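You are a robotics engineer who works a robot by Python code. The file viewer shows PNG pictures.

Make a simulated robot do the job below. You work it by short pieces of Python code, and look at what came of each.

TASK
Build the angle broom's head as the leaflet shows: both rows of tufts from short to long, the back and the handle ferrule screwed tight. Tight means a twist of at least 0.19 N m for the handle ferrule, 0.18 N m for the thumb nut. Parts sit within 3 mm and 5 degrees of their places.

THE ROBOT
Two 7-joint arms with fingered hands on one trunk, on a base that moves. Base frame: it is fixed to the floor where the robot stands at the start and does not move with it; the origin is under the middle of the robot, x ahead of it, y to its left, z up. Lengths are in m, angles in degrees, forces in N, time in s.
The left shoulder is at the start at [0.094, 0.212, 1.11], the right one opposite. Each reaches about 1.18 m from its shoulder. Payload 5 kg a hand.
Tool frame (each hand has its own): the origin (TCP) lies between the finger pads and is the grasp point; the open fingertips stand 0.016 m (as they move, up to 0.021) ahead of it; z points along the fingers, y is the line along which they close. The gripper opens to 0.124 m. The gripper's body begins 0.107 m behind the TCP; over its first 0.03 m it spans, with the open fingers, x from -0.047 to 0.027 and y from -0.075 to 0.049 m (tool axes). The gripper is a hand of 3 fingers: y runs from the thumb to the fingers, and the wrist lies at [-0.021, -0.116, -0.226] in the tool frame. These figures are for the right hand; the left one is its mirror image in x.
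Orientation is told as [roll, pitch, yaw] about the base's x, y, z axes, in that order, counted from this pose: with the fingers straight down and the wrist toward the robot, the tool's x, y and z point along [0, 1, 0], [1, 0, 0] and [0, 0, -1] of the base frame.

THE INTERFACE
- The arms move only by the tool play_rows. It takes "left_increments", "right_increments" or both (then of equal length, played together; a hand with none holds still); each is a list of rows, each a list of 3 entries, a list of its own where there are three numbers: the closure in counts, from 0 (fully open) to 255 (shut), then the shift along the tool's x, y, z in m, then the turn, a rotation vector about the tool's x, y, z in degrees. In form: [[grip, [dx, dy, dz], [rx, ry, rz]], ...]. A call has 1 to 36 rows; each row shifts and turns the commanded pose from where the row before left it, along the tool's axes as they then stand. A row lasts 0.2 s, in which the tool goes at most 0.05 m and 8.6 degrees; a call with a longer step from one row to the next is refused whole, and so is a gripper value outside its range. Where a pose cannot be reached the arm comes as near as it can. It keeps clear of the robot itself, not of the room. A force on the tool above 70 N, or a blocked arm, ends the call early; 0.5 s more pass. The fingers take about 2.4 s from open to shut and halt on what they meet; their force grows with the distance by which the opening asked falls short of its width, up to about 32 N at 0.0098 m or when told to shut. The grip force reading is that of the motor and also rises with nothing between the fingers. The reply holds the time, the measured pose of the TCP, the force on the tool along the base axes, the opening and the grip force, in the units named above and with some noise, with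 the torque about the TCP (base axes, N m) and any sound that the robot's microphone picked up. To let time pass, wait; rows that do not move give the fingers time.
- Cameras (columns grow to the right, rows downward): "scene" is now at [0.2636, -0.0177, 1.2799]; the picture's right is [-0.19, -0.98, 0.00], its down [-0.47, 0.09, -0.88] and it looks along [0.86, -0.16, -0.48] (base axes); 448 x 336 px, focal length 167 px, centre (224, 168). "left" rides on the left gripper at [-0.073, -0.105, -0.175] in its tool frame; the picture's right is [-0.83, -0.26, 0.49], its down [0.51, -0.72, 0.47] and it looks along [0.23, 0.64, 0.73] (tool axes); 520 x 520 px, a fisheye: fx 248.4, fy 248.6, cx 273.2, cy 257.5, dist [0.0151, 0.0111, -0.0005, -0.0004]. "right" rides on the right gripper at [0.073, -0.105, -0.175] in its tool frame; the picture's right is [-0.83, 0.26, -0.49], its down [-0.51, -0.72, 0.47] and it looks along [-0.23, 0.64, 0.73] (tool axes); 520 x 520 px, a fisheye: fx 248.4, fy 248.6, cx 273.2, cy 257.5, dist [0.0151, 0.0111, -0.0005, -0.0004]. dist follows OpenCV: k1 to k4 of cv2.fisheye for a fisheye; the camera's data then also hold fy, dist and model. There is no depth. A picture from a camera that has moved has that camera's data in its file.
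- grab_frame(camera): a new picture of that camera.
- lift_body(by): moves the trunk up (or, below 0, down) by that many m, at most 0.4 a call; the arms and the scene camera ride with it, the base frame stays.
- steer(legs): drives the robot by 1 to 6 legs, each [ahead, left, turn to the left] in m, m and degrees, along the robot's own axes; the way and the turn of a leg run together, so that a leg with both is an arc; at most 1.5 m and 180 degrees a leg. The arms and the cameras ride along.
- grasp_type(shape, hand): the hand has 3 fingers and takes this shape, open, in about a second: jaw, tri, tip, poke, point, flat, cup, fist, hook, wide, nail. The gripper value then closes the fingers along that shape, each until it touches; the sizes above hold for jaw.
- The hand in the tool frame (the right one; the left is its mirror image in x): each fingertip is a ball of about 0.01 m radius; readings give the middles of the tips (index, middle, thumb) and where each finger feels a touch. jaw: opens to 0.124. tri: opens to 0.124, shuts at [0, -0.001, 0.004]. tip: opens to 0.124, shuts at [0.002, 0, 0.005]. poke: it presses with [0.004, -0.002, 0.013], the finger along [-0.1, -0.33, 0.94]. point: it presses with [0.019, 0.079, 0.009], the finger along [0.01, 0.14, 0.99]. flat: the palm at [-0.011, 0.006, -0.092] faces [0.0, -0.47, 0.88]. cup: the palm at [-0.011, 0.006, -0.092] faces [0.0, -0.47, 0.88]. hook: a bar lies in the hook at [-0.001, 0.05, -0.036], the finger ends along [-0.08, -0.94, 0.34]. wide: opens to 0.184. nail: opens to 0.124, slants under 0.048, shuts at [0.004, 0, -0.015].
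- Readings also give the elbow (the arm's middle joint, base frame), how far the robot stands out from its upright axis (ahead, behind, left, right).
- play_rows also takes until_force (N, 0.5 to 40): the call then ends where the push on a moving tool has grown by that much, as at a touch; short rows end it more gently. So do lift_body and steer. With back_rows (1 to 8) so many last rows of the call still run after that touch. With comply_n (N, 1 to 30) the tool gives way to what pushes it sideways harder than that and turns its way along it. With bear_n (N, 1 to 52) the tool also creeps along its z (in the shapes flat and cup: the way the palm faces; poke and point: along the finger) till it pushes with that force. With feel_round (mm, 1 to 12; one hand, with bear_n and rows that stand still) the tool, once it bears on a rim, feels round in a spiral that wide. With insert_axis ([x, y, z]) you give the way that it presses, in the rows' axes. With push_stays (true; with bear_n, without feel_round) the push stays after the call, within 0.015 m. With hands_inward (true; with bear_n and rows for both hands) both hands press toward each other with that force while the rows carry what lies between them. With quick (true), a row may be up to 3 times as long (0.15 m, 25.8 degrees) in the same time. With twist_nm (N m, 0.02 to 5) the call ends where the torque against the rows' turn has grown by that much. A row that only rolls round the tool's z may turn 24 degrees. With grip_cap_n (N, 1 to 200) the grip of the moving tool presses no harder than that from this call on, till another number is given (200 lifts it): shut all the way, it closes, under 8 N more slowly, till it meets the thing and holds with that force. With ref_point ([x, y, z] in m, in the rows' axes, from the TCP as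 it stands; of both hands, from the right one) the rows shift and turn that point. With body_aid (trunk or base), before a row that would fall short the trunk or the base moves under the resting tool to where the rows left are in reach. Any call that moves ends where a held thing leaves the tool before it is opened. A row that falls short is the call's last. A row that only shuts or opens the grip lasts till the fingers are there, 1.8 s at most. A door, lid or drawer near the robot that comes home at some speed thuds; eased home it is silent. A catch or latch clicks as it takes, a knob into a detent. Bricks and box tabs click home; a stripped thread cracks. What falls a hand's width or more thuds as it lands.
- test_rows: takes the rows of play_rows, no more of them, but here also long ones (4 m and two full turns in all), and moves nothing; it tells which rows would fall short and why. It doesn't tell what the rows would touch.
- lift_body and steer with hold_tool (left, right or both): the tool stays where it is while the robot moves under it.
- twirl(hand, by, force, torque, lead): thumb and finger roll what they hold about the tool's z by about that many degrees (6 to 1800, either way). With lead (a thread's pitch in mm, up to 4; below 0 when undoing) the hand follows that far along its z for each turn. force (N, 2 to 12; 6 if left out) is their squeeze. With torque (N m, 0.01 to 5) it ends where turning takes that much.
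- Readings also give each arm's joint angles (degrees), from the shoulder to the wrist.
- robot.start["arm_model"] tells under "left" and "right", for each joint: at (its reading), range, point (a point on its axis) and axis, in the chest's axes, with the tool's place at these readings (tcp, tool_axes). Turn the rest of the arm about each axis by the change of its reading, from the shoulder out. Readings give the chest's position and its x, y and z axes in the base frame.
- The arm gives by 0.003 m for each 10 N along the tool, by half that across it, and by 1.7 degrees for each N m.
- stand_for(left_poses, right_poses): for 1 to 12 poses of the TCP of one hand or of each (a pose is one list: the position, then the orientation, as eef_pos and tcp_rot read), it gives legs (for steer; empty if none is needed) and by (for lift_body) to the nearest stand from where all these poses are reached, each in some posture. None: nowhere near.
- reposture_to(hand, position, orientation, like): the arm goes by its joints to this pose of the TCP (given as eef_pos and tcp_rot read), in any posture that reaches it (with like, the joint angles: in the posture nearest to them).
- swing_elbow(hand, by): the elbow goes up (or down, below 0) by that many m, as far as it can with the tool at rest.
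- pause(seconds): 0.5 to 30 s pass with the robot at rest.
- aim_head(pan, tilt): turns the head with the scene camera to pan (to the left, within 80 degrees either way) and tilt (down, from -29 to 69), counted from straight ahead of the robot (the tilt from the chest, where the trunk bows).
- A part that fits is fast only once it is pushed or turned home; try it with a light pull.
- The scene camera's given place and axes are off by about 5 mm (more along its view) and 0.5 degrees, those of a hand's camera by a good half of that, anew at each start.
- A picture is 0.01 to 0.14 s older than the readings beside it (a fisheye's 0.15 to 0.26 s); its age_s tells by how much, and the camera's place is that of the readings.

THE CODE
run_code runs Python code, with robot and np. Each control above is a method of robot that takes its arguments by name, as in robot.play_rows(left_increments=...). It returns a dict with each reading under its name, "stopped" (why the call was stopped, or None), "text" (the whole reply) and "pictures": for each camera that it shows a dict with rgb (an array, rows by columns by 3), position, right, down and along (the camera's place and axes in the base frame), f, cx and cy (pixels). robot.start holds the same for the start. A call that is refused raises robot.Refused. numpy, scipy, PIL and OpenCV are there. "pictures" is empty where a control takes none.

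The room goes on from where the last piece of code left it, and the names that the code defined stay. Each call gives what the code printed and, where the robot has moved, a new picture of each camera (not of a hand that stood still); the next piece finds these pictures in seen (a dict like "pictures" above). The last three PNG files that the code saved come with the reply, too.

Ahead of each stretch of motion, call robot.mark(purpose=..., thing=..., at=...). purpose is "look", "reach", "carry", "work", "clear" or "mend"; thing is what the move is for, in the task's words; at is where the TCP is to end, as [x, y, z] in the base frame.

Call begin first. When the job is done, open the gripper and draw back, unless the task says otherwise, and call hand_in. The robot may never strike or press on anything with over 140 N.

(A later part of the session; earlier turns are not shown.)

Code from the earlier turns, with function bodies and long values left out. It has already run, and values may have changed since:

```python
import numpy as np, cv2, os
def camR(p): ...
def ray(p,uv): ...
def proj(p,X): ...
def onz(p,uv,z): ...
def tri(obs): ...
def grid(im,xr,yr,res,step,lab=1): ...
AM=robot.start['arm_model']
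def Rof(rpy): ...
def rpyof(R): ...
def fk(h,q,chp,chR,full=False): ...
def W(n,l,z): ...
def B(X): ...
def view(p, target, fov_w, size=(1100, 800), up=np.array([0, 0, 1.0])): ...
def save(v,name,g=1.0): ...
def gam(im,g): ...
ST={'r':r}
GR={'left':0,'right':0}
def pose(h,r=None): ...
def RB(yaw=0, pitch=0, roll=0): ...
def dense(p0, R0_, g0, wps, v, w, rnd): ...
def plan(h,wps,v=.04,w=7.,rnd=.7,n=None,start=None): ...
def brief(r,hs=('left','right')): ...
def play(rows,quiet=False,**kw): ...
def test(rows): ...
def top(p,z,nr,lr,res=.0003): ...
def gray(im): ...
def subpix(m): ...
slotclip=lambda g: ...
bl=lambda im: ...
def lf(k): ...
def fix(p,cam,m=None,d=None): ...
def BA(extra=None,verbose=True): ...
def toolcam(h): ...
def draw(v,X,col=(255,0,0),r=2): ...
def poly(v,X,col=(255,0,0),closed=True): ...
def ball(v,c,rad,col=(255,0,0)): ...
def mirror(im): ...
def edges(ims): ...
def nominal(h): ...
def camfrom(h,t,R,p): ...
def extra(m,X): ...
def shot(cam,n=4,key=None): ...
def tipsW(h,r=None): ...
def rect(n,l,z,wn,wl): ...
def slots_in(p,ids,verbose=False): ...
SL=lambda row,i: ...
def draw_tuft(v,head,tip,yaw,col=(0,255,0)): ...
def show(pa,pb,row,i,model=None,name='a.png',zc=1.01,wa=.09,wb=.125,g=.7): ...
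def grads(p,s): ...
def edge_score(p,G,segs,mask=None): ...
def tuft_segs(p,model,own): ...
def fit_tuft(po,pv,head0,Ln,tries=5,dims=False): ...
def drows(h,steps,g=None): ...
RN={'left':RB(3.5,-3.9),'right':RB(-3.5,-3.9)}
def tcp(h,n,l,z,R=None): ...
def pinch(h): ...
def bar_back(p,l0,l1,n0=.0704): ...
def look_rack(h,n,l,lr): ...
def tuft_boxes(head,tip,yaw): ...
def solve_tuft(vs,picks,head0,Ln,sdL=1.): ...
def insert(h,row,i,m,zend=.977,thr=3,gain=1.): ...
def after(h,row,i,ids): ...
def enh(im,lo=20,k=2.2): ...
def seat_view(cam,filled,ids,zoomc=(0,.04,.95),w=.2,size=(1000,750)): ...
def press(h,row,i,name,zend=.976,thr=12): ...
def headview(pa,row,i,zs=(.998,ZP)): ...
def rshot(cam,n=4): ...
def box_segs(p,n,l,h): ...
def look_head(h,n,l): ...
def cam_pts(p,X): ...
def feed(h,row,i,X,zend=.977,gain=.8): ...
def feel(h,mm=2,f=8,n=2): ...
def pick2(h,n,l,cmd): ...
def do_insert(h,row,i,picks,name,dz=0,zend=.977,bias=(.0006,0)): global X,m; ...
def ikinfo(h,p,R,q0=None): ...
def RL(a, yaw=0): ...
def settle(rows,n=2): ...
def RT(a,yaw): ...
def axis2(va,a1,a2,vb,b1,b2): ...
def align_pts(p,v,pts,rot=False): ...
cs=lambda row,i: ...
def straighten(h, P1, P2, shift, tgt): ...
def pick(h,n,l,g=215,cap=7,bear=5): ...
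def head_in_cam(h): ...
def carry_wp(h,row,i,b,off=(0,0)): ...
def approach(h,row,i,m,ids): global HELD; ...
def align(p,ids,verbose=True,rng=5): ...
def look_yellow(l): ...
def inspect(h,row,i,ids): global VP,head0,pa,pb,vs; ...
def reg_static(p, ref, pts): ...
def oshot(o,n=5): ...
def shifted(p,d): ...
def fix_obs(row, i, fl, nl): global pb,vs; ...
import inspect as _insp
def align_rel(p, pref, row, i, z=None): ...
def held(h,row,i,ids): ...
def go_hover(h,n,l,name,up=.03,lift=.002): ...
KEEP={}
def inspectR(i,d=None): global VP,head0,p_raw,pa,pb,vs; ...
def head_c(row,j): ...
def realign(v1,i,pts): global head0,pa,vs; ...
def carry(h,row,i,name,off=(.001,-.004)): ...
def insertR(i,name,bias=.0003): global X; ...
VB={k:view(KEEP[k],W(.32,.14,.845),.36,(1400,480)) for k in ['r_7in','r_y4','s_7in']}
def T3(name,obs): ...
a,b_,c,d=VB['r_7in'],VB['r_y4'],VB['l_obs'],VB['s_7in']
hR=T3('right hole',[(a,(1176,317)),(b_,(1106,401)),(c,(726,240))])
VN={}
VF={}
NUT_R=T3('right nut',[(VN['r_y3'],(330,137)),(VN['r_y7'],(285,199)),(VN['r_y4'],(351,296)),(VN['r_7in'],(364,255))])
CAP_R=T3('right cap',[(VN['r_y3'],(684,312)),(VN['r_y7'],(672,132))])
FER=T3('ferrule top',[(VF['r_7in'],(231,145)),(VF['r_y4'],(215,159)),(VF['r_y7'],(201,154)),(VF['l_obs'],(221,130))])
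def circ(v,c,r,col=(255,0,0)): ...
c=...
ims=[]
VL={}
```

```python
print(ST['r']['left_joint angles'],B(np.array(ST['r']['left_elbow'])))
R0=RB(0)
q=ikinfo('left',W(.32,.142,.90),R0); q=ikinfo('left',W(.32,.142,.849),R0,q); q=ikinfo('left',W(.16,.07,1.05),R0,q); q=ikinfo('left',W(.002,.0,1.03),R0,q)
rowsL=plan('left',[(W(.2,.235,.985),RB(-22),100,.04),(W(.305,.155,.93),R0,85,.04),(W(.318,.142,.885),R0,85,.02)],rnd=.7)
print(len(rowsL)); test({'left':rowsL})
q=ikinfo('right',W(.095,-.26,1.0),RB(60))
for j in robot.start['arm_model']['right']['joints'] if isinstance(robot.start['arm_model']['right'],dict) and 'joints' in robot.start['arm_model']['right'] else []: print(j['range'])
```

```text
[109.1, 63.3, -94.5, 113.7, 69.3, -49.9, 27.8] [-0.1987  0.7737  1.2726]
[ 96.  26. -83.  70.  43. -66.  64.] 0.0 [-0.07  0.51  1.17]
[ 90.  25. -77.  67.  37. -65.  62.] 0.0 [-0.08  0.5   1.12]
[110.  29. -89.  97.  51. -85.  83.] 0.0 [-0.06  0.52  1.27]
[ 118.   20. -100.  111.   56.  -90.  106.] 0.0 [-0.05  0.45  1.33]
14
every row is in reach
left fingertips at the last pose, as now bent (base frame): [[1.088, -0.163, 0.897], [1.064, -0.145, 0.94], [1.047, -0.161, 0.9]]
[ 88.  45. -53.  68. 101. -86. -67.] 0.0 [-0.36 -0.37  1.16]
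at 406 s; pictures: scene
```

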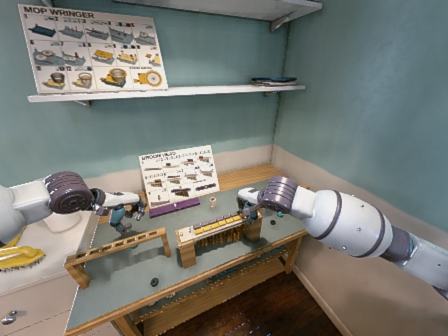

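```python
print(AM['left']['range'],AM['right']['range'])
h='right'; b=pinch(h)
robot.mark(purpose='clear',thing='yellow tuft 7',at=W(.10,-.28,1.0).tolist())
play({h:drows(h,[(0,0,.002)],222)+drows(h,[(0,0,.001)],212)},quiet=True)
rowsR=plan(h,[(tcp(h,b[0],b[1]+.001,1.018),RN[h],212,.015),(tcp(h,b[0]+.005,b[1]-.012,1.038),RN[h],205,.025),(W(.06,-.2,1.025),RB(30),190,.04),(W(.10,-.28,1.0),RB(55),180,.035)],rnd=.6)
test({h:rowsR})
r=play({h:settle(rowsR,1)})
robot.mark(purpose='reach',thing='the back',at=W(.32,.142,.849).tolist())
r=robot.grasp_type(shape='jaw',hand='left'); ST['r']=r; GR['left']=0; brief(r,('left',)); print(r['left_fingertips'])
rowsL=plan('left',[(W(.2,.235,.99),RB(-22),50,.04),(W(.305,.155,.93),R0,85,.04),(W(.318,.142,.885),R0,85,.02)],rnd=.7)
r=play({'left':settle(rowsL,2)}); print(r['left_fingertips'])
pr=rshot('right',8); pl=rshot('left',8)
save(view(pr,W(0,-.06,.97),.26,(1200,1000)),'a.png',.9)
save(view(pl,W(.32,.09,.848),.30,(1400,900)),'b.png',.8)
```

```text
[[-66.0, 170.0], [-23.0, 147.0], [-147.0, 147.0], [2.0, 144.0], [-164.0, 164.0], [-115.0, 115.0], [-172.0, 172.0]] [[-66.0, 170.0], [-23.0, 147.0], [-147.0, 147.0], [2.0, 144.0], [-164.0, 164.0], [-115.0, 115.0], [-172.0, 172.0]]
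every row is in reach
right fingertips at the last pose, as now bent (base frame): [[0.944, -0.576, 1.009], [0.954, -0.602, 1.064], [0.931, -0.611, 1.01]]
t 410.3 stopped: None
right B [ 0.0605 -0.2987  0.9952] rot [1.1, -1.5, 67.5] F [0.0, 0.1, 0.0] M [-0.02, 0.02, 0.0] w 0.0356 ff 0.0 elb [-0.42 -0.4   1.13] q [78, 50, -41, 77, 95, -81, -52]
  > right joints allow a turn about the tool's z of: [210.0, -120.0]
t 411.2 stopped: None
left B [0.1033 0.3035 0.9939] rot [0.0, 0.2, -29.6] F [0.4, -0.5, -0.2] M [0.01, -0.02, -0.01] w 0.1146 ff 0.0 elb [-0.2   0.77  1.27] q [109, 63, -94, 114, 69, -50, 28]
[[-0.0085, 0.0681, 0.0047], [0.0163, 0.0672, 0.0048], [-0.0018, -0.0698, 0.0026]]
t 414.3 stopped: None
left B [0.2785 0.0995 0.8868] rot [-0.1, 0.2, -0.1] F [0.4, -0.2, 0.5] M [0.04, 0.02, 0.01] w 0.0831 ff 0.1 elb [-0.06  0.51  1.2 ] q [101, 27, -94, 75, 50, -57, 62]
  > left joints allow a turn about the tool's z of: [100.0, -100.0]
[[-0.0083, 0.0505, 0.005], [0.0164, 0.0511, 0.0044], [0.0008, -0.0518, 0.0044]]
at 414 s; pictures: scene, right, left, a.png, b.png
```

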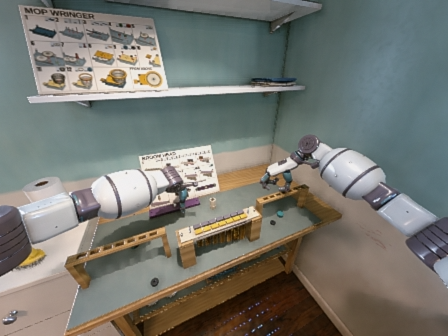

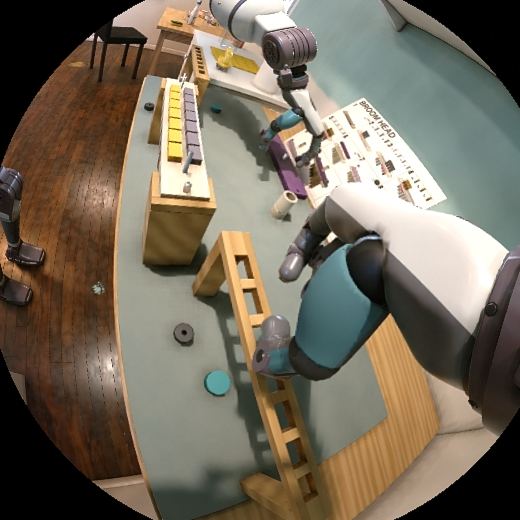

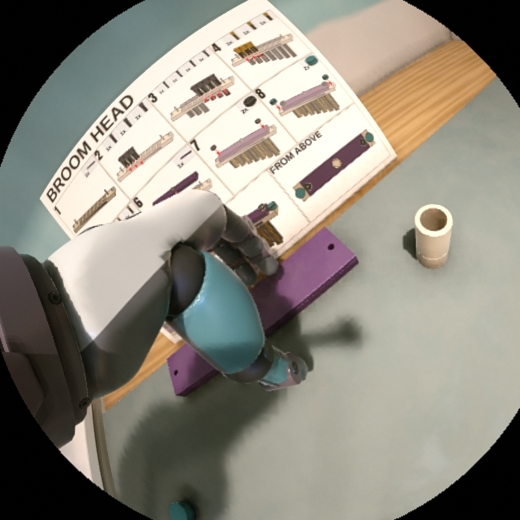

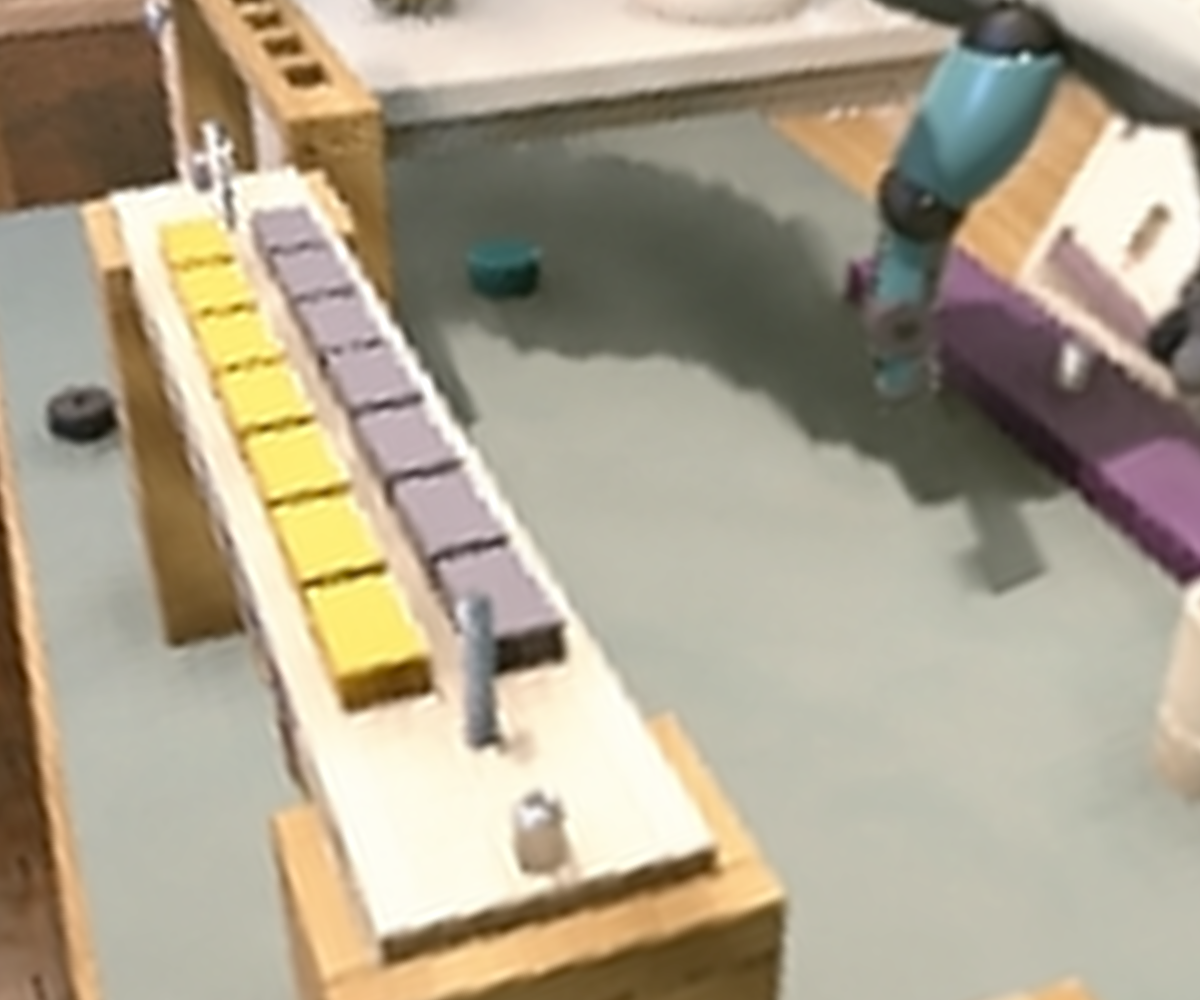

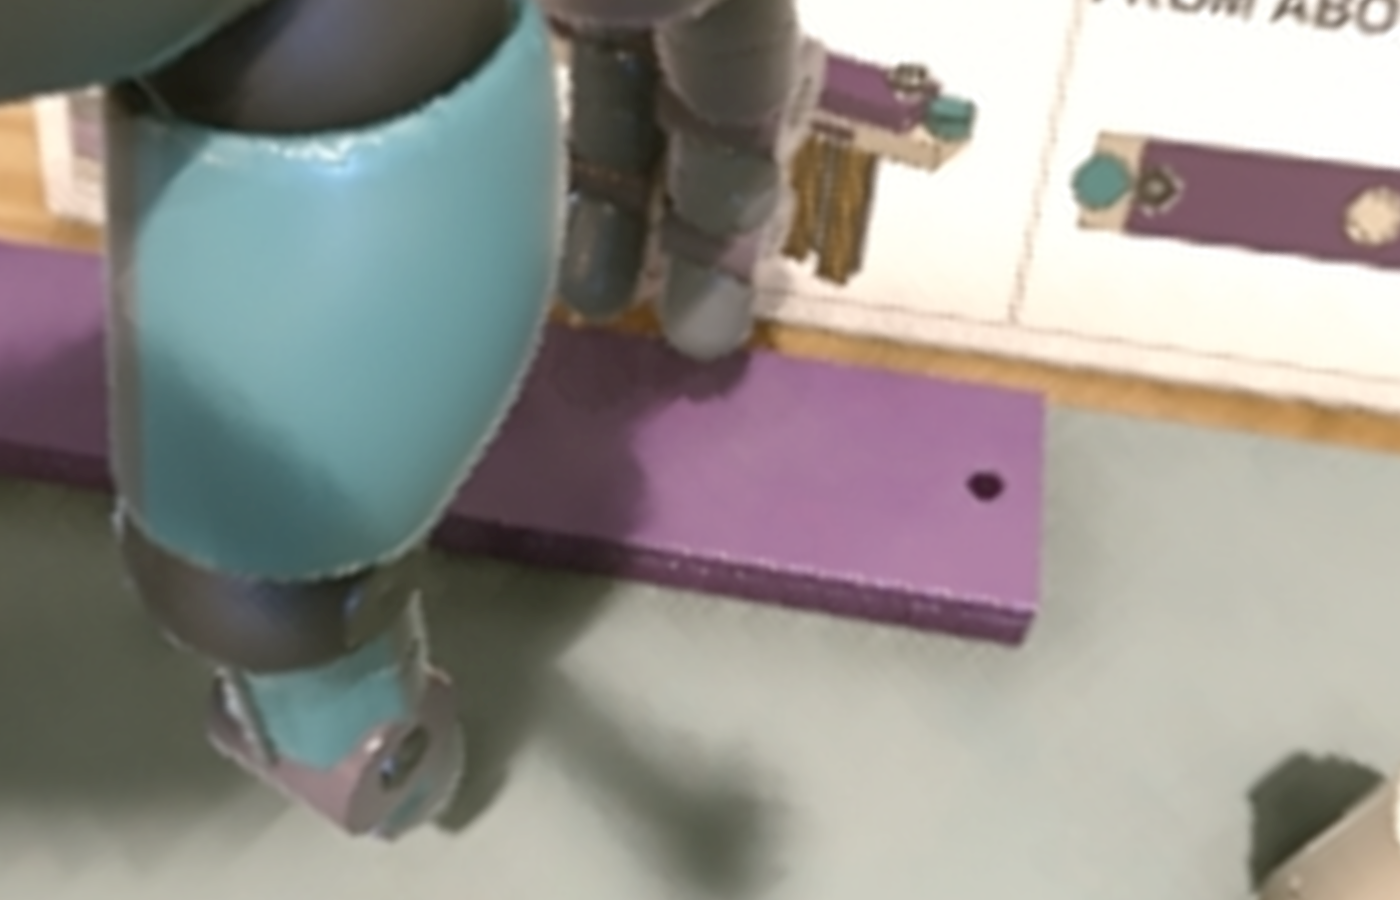

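```python
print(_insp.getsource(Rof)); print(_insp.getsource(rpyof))
R0=np.array([[0,1,0],[1,0,0],[0,0,-1.]])
print(Rof([0,0,0])); print(rpyof(RB(0)))
RV=RB(0)
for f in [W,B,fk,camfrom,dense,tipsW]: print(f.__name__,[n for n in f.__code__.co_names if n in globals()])
print(tipsW('right') if 'tipsW' in globals() else '')
pr=rshot('right',8); pl=rshot('left',8)
vr=view(pr,W(0,-.06,.97),.26,(1200,1000)); 
for row in (0,1):
    for j in range(7): poly(vr,rect(*SL(row,j),.9802,.0168,.0278),(0,255,0))
save(vr,'a.png',.9)
im=top(pl,.8475,(.26,.40),(-.02,.30),.00025); save(grid(gam(im,.7),(.26,.40),(-.02,.30),.00025,.01),'b.png')
```

```text
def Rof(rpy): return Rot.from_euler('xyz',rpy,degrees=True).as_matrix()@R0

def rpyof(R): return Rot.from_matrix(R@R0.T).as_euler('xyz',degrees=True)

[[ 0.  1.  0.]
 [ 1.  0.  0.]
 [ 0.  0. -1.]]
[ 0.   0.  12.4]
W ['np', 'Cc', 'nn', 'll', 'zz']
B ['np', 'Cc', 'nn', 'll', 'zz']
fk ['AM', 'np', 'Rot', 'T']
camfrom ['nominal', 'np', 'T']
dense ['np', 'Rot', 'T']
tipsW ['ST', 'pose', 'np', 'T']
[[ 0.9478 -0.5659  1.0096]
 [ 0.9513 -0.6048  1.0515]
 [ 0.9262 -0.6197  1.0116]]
at 414 s; pictures: a.png, b.png
```

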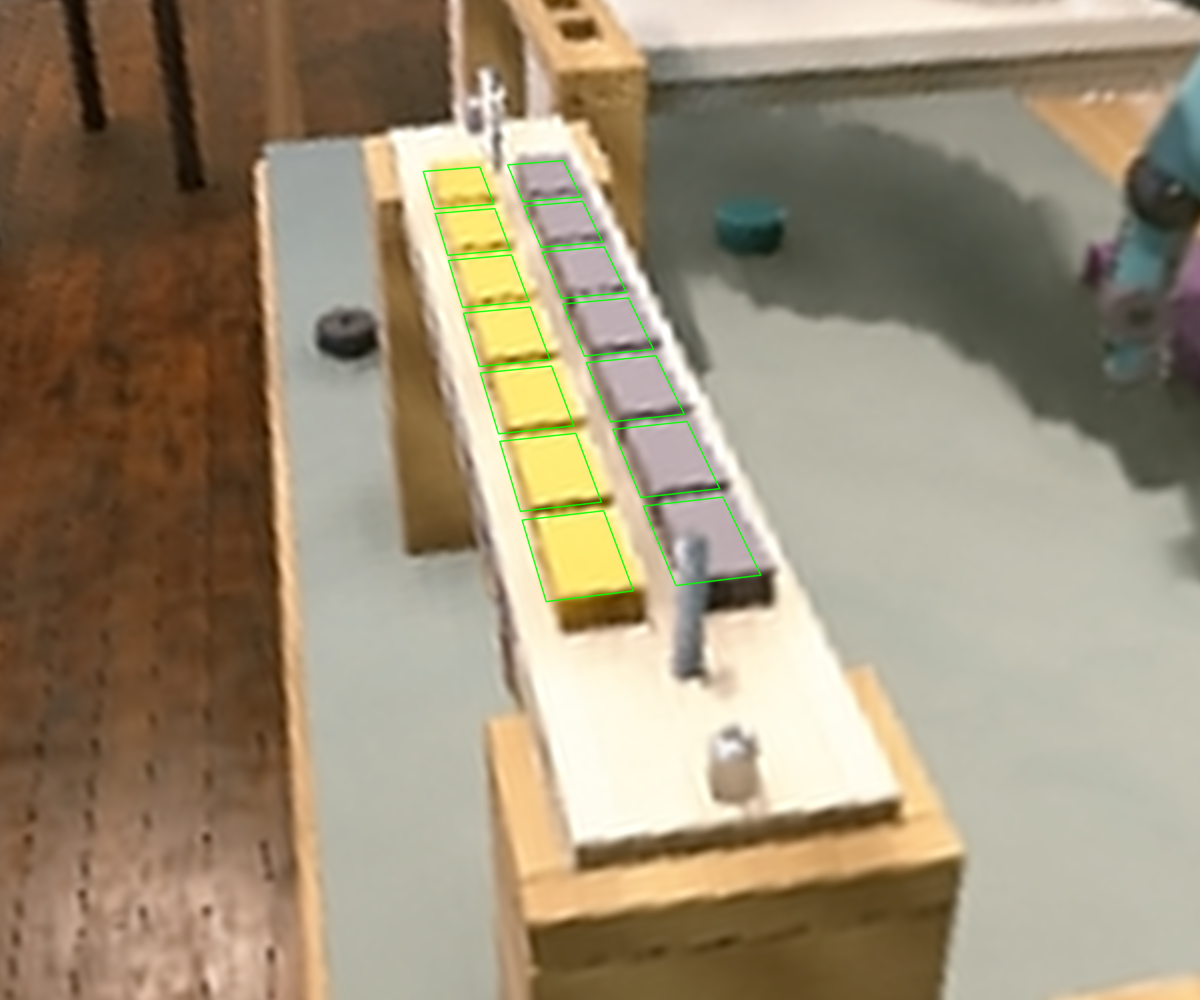

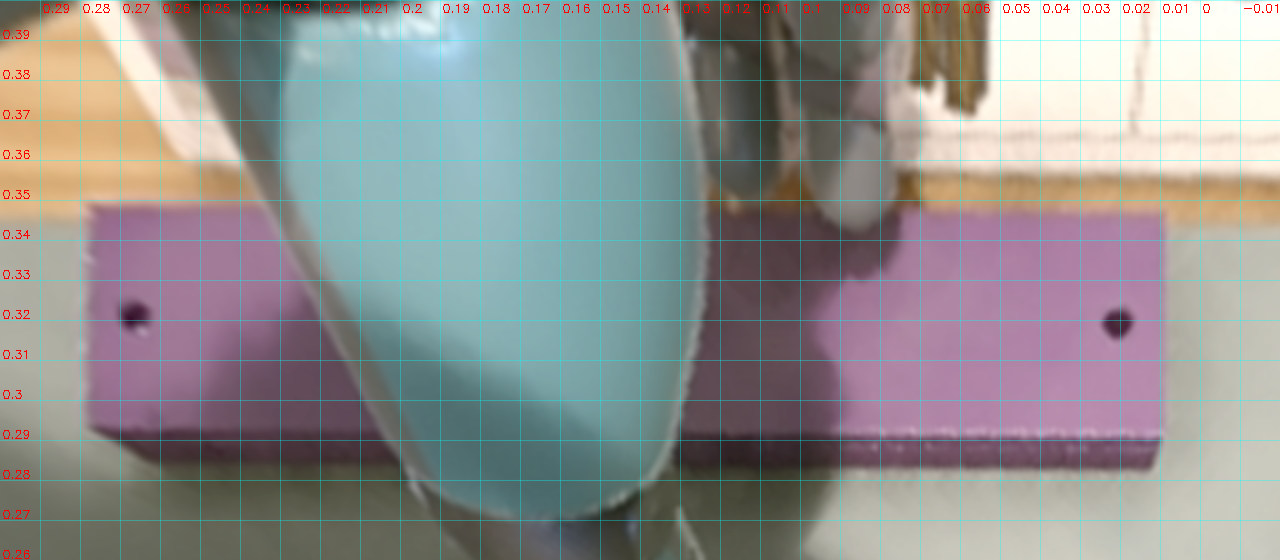

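```python
KEEP['l_b0']=pl; KEEP['r_obs']=pr
VV={k:view(KEEP[k],W(.375,-.13,.84),.14,(520,420)) for k in ['l_b0','r_y4','r_y7','r_7in','l_obs','r_y3']}
ims=[v['rgb'] for v in VV.values()]
save(np.vstack([np.hstack(ims[:3]),np.hstack(ims[3:])]),'a.png',1.1)
VW={k:view(KEEP[k],W(.36,.01,.84),.10,(520,420)) for k in ['l_b0','r_y3','r_obs']}
save(np.hstack([v['rgb'] for v in VW.values()]),'b.png',1.0)
```

```text
at 414 s; pictures: a.png, b.png
```

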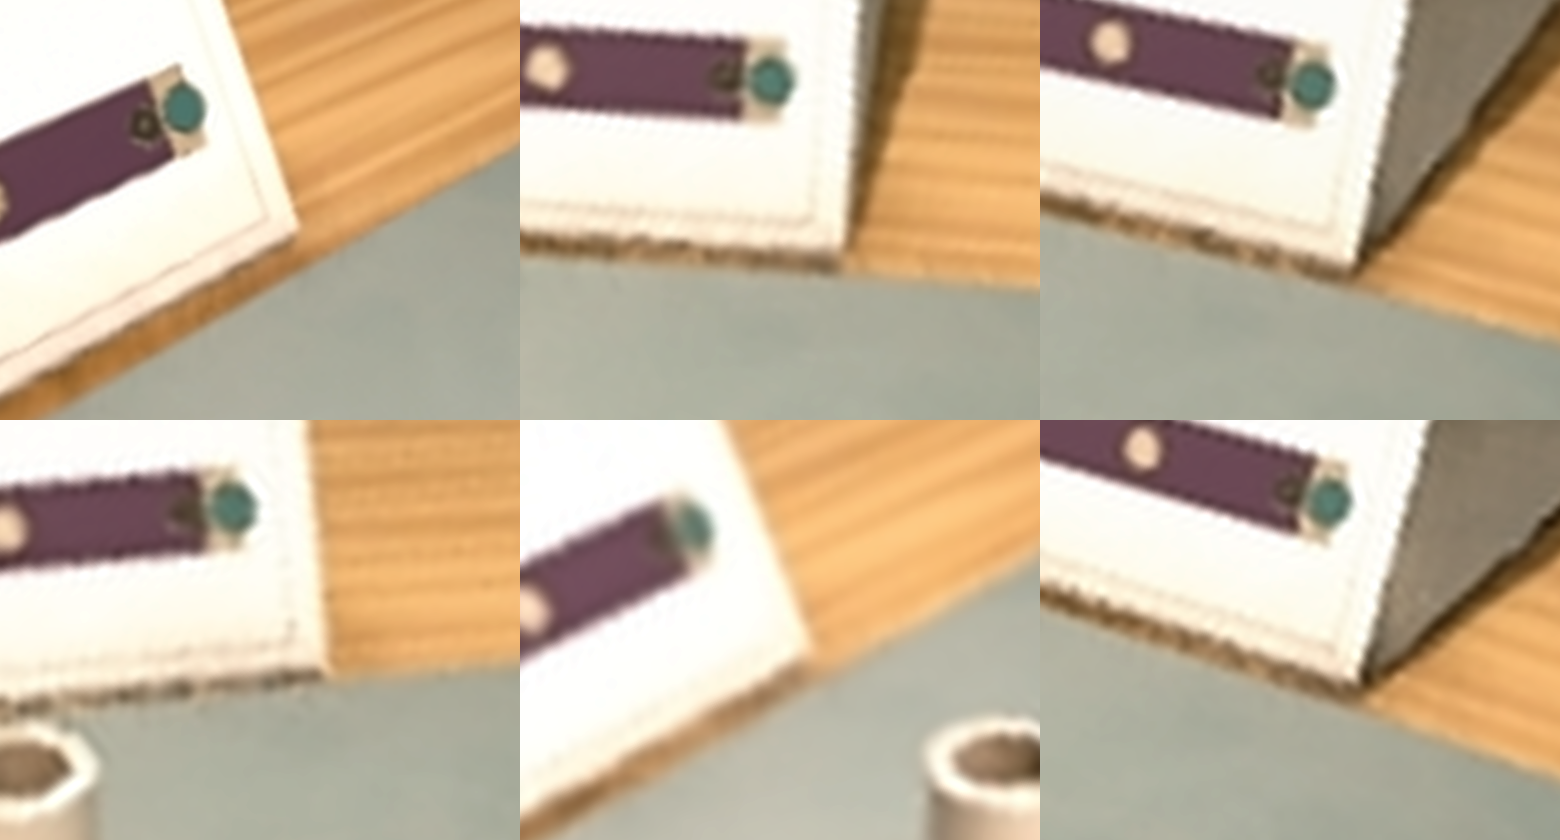

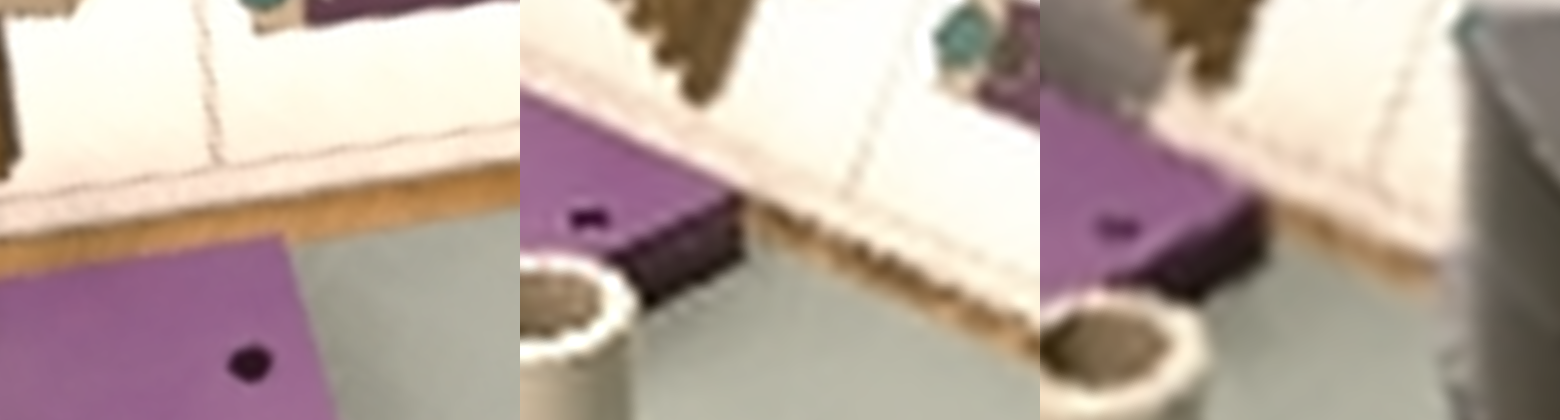

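```python
c1=T3('leaflet corner',[(VV['l_b0'],(299,232)),(VV['r_y4'],(325,255)),(VV['r_y7'],(314,263)),(VV['r_7in'],(328,249)),(VV['l_obs'],(293,230)),(VV['r_y3'],(321,265))])
c2=T3('teal dot',[(VV['l_b0'],(184,108)),(VV['r_y4'],(251,80)),(VV['r_y7'],(272,85)),(VV['r_7in'],(233,89)),(VV['l_obs'],(168,108)),(VV['r_y3'],(288,80))])
print(np.degrees(np.arctan2(c2[0]-c1[0],c2[2]-c1[2])))
T3('line foot',[(VW['l_b0'],(219,162)),(VW['r_y3'],(328,197))])
T3('back FR',[(VW['l_b0'],(283,234)),(VW['r_y3'],(222,193)),(VW['r_obs'],(222,196))])
for uv in [(0,235),(260,200),(519,162)]: print(B(onz(VW['l_b0'],uv,c1[2])))
print(B(pl['position']))
```

```text
leaflet corner [ 376.9 -147.   825.2] [[2.0, -8.7], [-2.5, -0.9], [6.3, 2.7], [-8.8, -1.5], [2.4, 2.2], [-3.6, 5.7]]
teal dot [ 400.  -124.3  864.8] [[-1.6, -6.2], [-2.1, 1.8], [4.9, -1.5], [-12.0, -0.1], [8.0, -0.6], [1.6, 6.1]]
30.32991915704702
line foot [382.6  13.6 832.3] [[0.2, -3.7], [-2.4, 2.9]]
back FR [347.1   8.5 848.8] [[0.3, -6.4], [-3.5, 1.7], [-0.5, 3.1]]
[0.3777 0.0599 0.8252]
[0.3758 0.0065 0.8252]
[ 0.3747 -0.0492  0.8252]
[0.1635 0.0531 1.0621]
at 414 s; pictures: none, as the robot has not moved
```

```python
RK=RB(-.5)
robot.mark(purpose='reach',thing='the back',at=W(.32,.1416,.849).tolist())
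rowsL=plan('left',[(W(.316,.138,.886),RK,106,.025),(W(.3195,.1416,.866),RK,106,.012)],rnd=.6)
r=play({'left':settle(rowsL,1)}); print(r['left_fingertips'],[B(x) for x in tipsW('left')])
pl=rshot('left',6); pr=rshot('right',6)
im=top(pl,.8475,(.26,.40),(-.02,.30),.00025); save(grid(gam(im,.7),(.26,.40),(-.02,.30),.00025,.01),'b.png')
save(view(pr,W(.32,.14,.88),.24,(900,700)),'a.png',.8)
```

```text
t 416.1 stopped: None
left B [0.3179 0.1416 0.8641] rot [0.1, -0.1, 12.1] F [-0.6, 0.0, -0.1] M [-0.01, 0.0, -0.01] w 0.0728 ff 0.0 elb [-0.06  0.5   1.2 ] q [100, 26, -95, 69, 48, -60, 70]
  > left joints allow a turn about the tool's z of: [90.0, -80.0]
[[-0.0079, 0.0459, 0.0045], [0.0146, 0.047, 0.0055], [-0.0002, -0.0471, 0.0043]] [array([0.3638, 0.1335, 0.8597]), array([0.365 , 0.156 , 0.8587]), array([0.2708, 0.1417, 0.8597])]
at 416 s; pictures: scene, left, b.png, a.png
```

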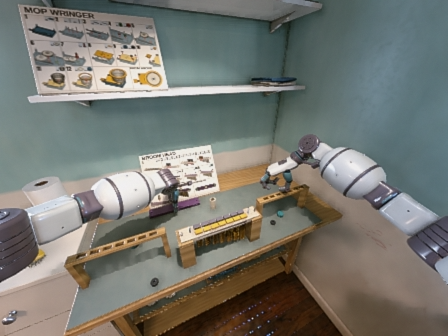

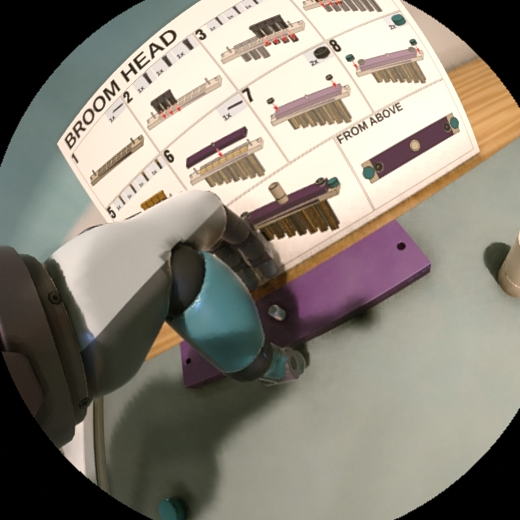

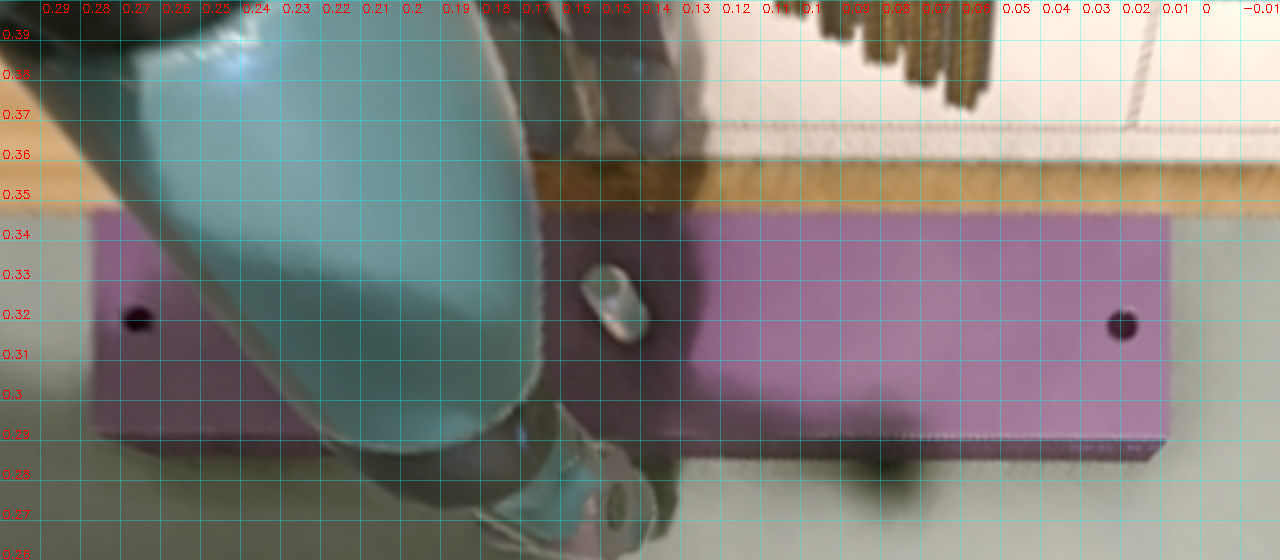

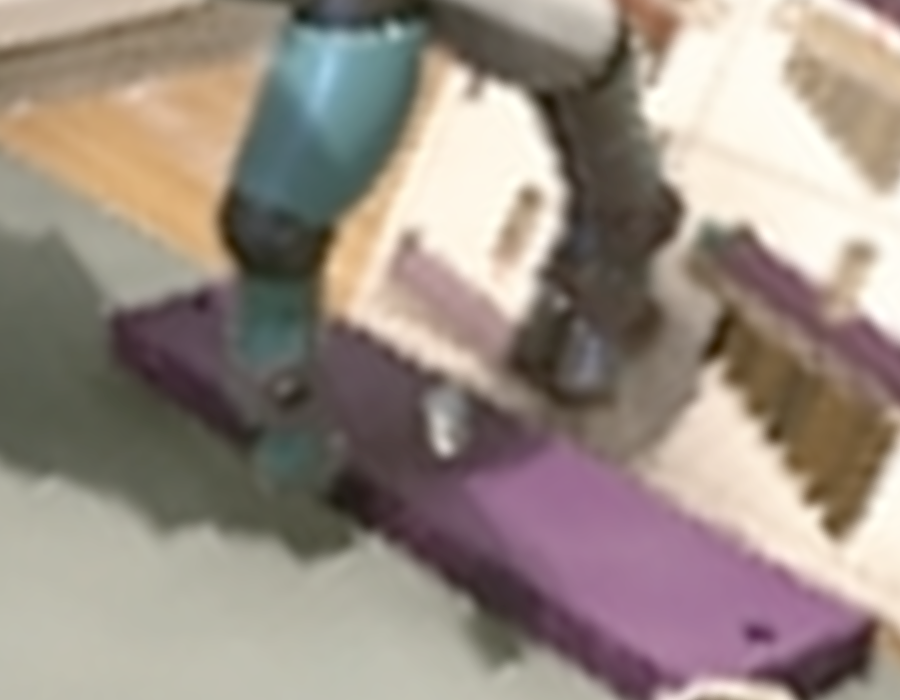

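```python
rows=drows('left',[(.0005,0,-.005),(.0005,0,-.005),(0,0,-.004),(0,0,-.002),(0,0,-.002),(0,0,-.002)],118)
r=play({'left':rows},until_force=3); print([B(x) for x in tipsW('left')])
z=B(pose('left')[0])[2]
if z<.852:
    r=play({'left':drows('left',[(0,0,.0007)],255)+drows('left',[(0,0,0)],255)*2},grip_cap_n=30); print(r['left_fingertips'])
pl=rshot('left',6)
im=top(pl,.8475,(.26,.40),(-.02,.30),.00025); save(grid(gam(im,.7),(.26,.40),(-.02,.30),.00025,.01),'b.png')
```

```text
t 418.0 stopped: stopped in row 6 (left hand): the force on the tool changed by as much as was asked; the commanded pose now lies on the row's line, as far along as the tool got
left B [0.321  0.1434 0.8475] rot [0.0, 0.0, 12.1] F [0.9, -0.2, 0.2] M [0.02, 0.03, -0.01] w 0.066 ff 0.0 elb [-0.06  0.5   1.18] q [99, 25, -94, 67, 47, -58, 70]
  > left joints allow a turn about the tool's z of: [90.0, -80.0]
  > stopped in row 6 (left hand): the force on the tool changed by as much as was asked; the commanded pose now lies on the row's line, as far along as the tool got
[array([0.3643, 0.135 , 0.8424]), array([0.364 , 0.1581, 0.8427]), array([0.2771, 0.1438, 0.843 ])]
t 419.7 stopped: None
left B [0.3209 0.1434 0.8475] rot [0.0, -0.1, 12.1] F [0.6, 0.4, 0.5] M [-0.02, -0.02, -0.01] w 0.0474 ff 30.5 elb [-0.06  0.5   1.18] q [99, 25, -94, 67, 47, -58, 70]
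  > left_touch: [[-0.0094, 0.0273, 0.0047], [0.0154, 0.0275, 0.0046], [-0.0003, -0.03, 0.0035]]
  > left joints allow a turn about the tool's z of: [90.0, -80.0]
[[-0.0092, 0.0334, 0.0052], [0.0161, 0.0339, 0.0049], [-0.0002, -0.0359, 0.0034]]
at 420 s; pictures: scene, left, b.png
```

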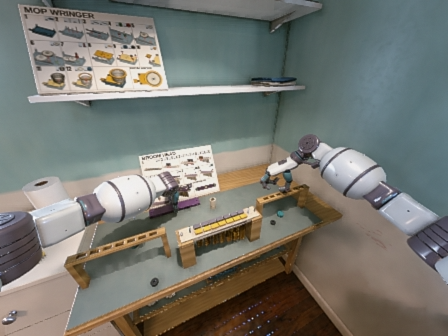

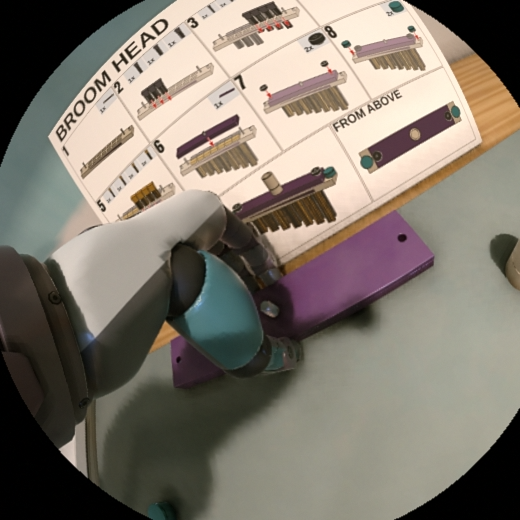

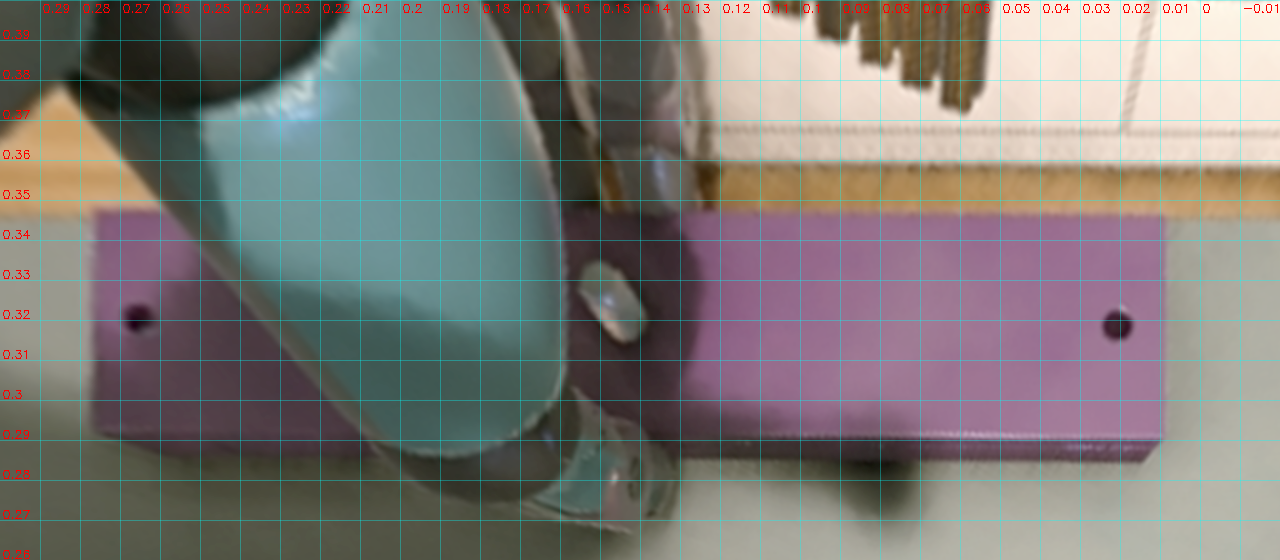

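```python
KEEP['l_b1']=pl
def hole_px(p,X_,w=.024):
    v=view(p,X_,w,(240,240)); g=cv2.GaussianBlur(v['rgb'].astype(np.float32)[...,[0,2]].mean(2),(0,0),3)
    bg=np.median(g); lo=g[60:180,60:180].min(); mk=(g<(bg+lo)/2).astype(np.uint8)
    nl_,lab,st,ce=cv2.connectedComponentsWithStats(mk); k=1+np.argmin([np.hypot(*(c-120))+(1e3 if s[4]<300 else 0) for c,s in zip(ce[1:],st[1:])])
    return proj(p,p['position']+ray(v,ce[k])),st[k]
uR,sR=hole_px(pl,W(.3187,.0208,.8475)); uL,sL=hole_px(pl,W(.3205,.2655,.8475)); print(uR,sR,uL,sL)
HR0,HL0=onz(pl,uR,.847),onz(pl,uL,.847); print(B(HR0),B(HL0),np.linalg.norm(HR0-HL0))
HOLES=cam_pts(pl,[HL0,HR0]); U0=(uL,uR)
t,R=pose('left')
robot.mark(purpose='carry',thing='the back',at=W(.003,0,.995).tolist())
wp=[(W(.319,.1434,.865),R,255,.01),(W(.305,.138,.925),R,255,.022),(W(.15,.05,1.045),R,255,.036),(W(.035,.005,1.055),R,255,.03),(W(.003,0,1.045),R,255,.018),(W(.003,0,1.028),R,255,.01)]
rowsL=settle(plan('left',wp,rnd=.9),2); print(len(rowsL))
t_=robot.test_rows(left_increments=rowsL)['text']; print(t_)
if t_.startswith('every'):
    r=play({'left':rowsL}); print(r['left_fingertips'])
    pl=rshot('left',8); pr=rshot('right',8)
    X=B(pl['position']+HOLES@camR(pl).T); print(X)
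    print(hole_px(pl,W(*X[0]))[0]-uL,hole_px(pl,W(*X[1]))[0]-uR)
    vl=view(pl,W(0,-.10,.995),.16,(1000,900)); vr=view(pr,W(0,-.08,1.0),.16,(1000,1100))
    save(vl,'a.png',.8); save(vr,'b.png',.8)
```

```text
[401.7245 237.5441] [  86   93   72   59 3465] [178.1889 359.3074] [  86  102   65   42 1965]
[0.3189 0.0206 0.847 ] [0.3206 0.2658 0.847 ] 0.24520012838117425
24
every row is in reach
left fingertips at the last pose, as now bent (base frame): [[0.854, -0.316, 1.024], [0.85, -0.292, 1.024], [0.785, -0.322, 1.025]]
t 422.1 stopped: stopped in row 10 (left hand): the held thing left the tool; the commanded pose is now the measured one
left B [0.2548 0.1109 0.9616] rot [-0.1, -0.5, 12.2] F [0.1, 0.0, -0.1] M [-0.05, 0.03, -0.01] w 0.0169 ff 0.1 elb [-0.06  0.53  1.23] q [105, 29, -91, 84, 48, -72, 75]
  > left joints allow a turn about the tool's z of: [130.0, -110.0]
  > heard: thud
  > stopped in row 10 (left hand): the held thing left the tool; the commanded pose is now the measured one
[[-0.0087, 0.0195, 0.0045], [0.0158, 0.0207, 0.0049], [-0.0007, -0.0198, 0.0041]]
[[ 0.2542  0.2332  0.9609]
 [ 0.2529 -0.012   0.9613]]
[4.8042 8.3971] [-7.1175 -8.9025]
at 422 s; pictures: scene, left, a.png, b.png
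```

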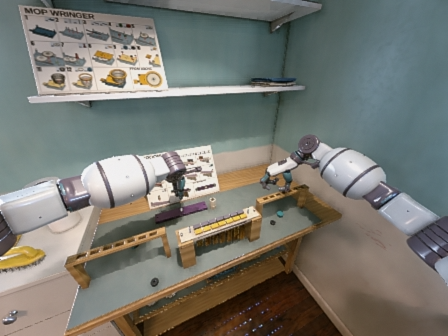

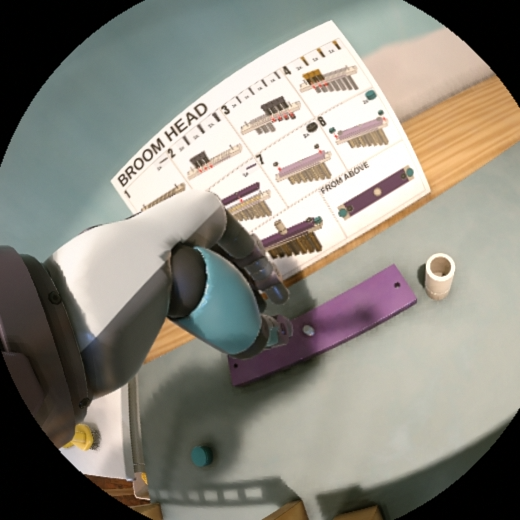

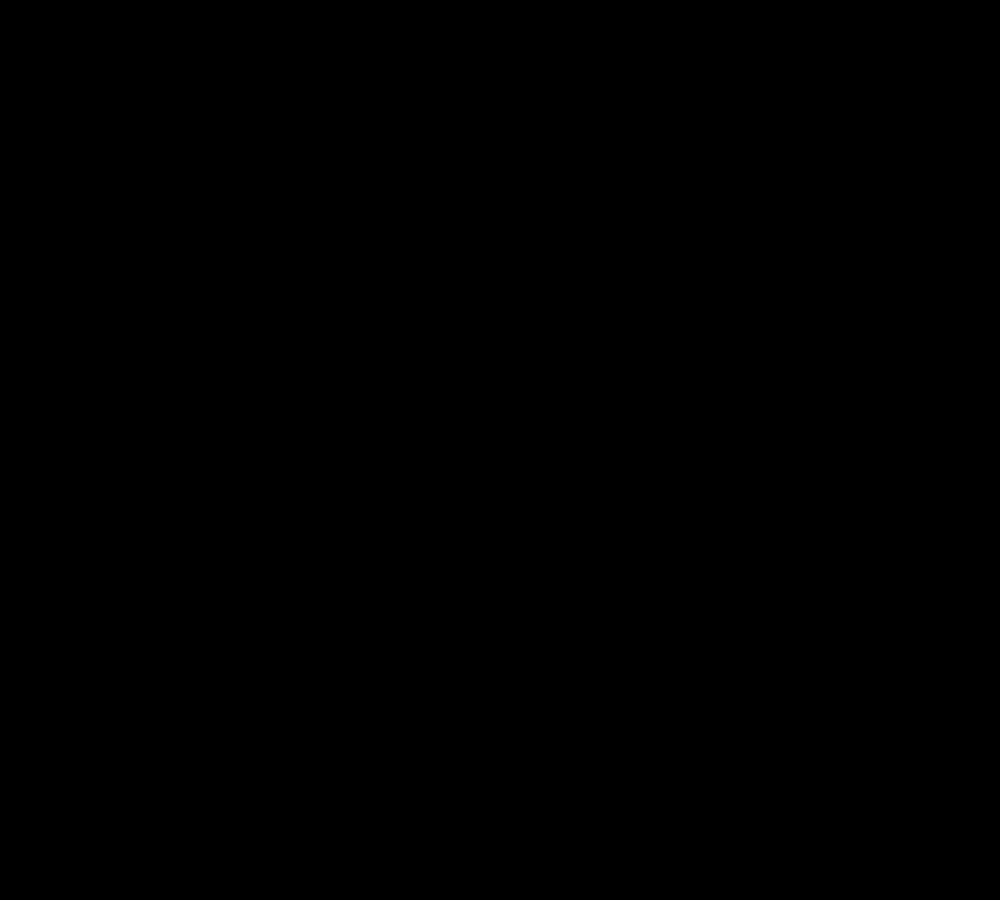

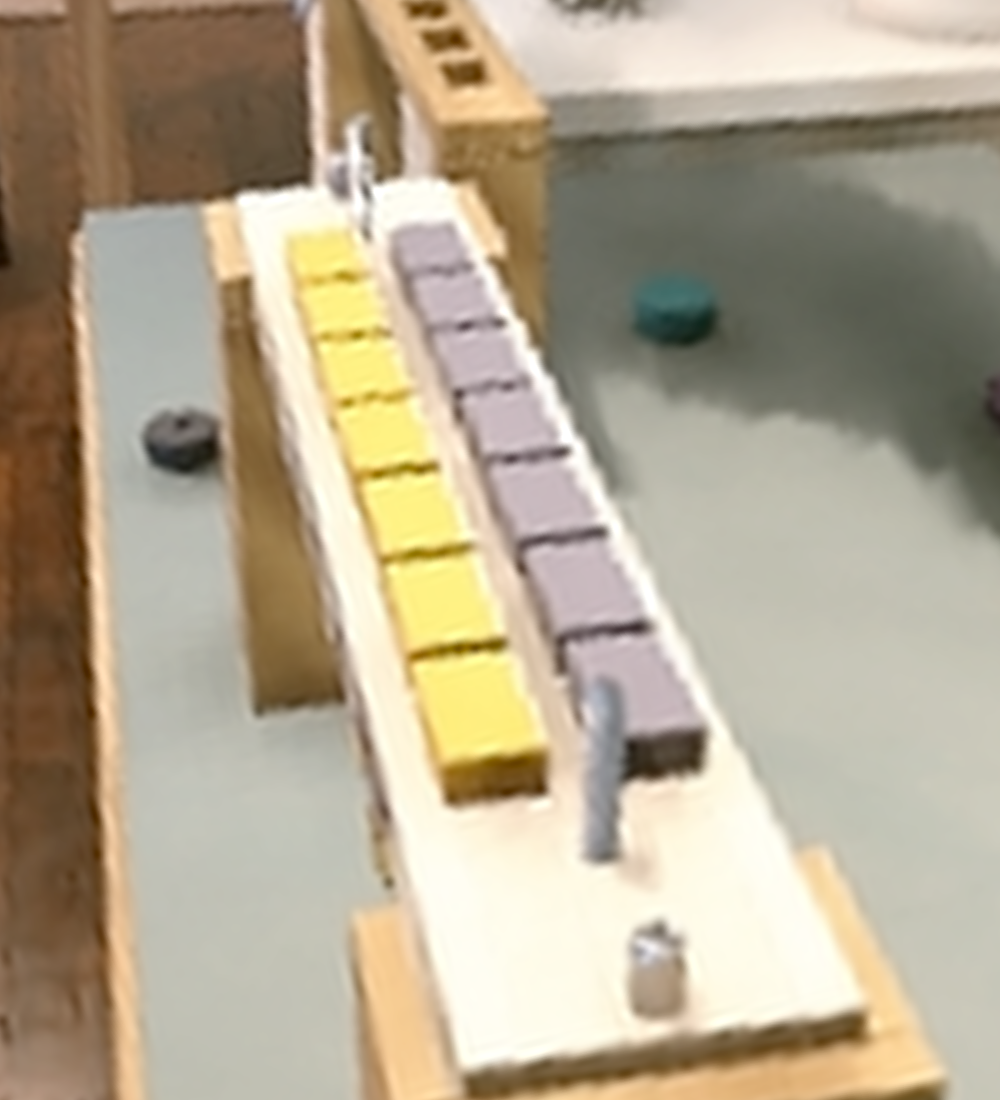

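```python
pl=rshot('left',8); KEEP['l_b2']=pl
im=top(pl,.847,(.19,.38),(-.08,.30),.0003); save(grid(gam(im,.7),(.19,.38),(-.08,.30),.0003,.01),'b.png')
v=view(pl,W(FER[0],FER[1],.86),.12,(600,600)); circ(v,FER,.016); circ(v,(FER[0],FER[1],.8325),.016)
v2=view(pr,W(.27,.07,.86),.25,(900,600)); circ(v2,FER,.016)
save(np.hstack([v['rgb'],v2['rgb']]),'a.png',.9)
print(r['text'])
```

```text
t: 422.1
left_eef_pos: [1.043, -0.152, 0.9616]
left_tcp_rot: [-0.1, -0.5, 12.2]
left_wrist_force: [0.1, 0.0, -0.1]
left_moment: [-0.05, 0.03, -0.01]
left_grip_width: 0.0169
left_finger_force: 0.1
left_shape: jaw
left_fingertips: [[-0.0087, 0.0195, 0.0045], [0.0158, 0.0207, 0.0049], [-0.0007, -0.0198, 0.0041]]
left_joint angles: [104.8, 28.9, -91.3, 83.9, 47.7, -72.1, 75.3]
left_elbow: [0.6426, 0.184, 1.2339]
right_eef_pos: [0.9442, -0.5925, 0.9943]
right_tcp_rot: [0.9, -1.3, 68.0]
right_wrist_force: [0.2, 0.0, 1.6]
right_moment: [-0.02, 0.04, 0.03]
right_grip_width: 0.0356
right_finger_force: 0.1
right_shape: nail
right_fingertips: [[0.0047, 0.0285, -0.0139], [-0.0126, -0.005, -0.057], [0.0041, -0.0294, -0.0173]]
right_joint angles: [77.7, 50.5, -42.0, 77.2, 95.1, -80.4, -52.1]
right_elbow: [0.4939, -0.7942, 1.1269]
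left joints allow a turn about the tool's z of: [130.0, -110.0]
trunk travel left (down, up): [-0.481, 0.082]
robot x, y, heading: [0.1552, -0.2285, -0.0]
stands out: [0.957, 0.26, 0.493, 0.656]
chest position: [0.1951, -0.2256, 1.3001]
chest axes: [[0.9255, -0.0001, -0.3788], [-0.0002, 1.0, -0.0007], [0.3788, 0.0007, 0.9255]]
head pan, tilt: [-10.8, 28.7]
heard: thud
stopped in row 10 (left hand): the held thing left the tool; the commanded pose is now the measured one
at 422 s; pictures: b.png, a.png
```

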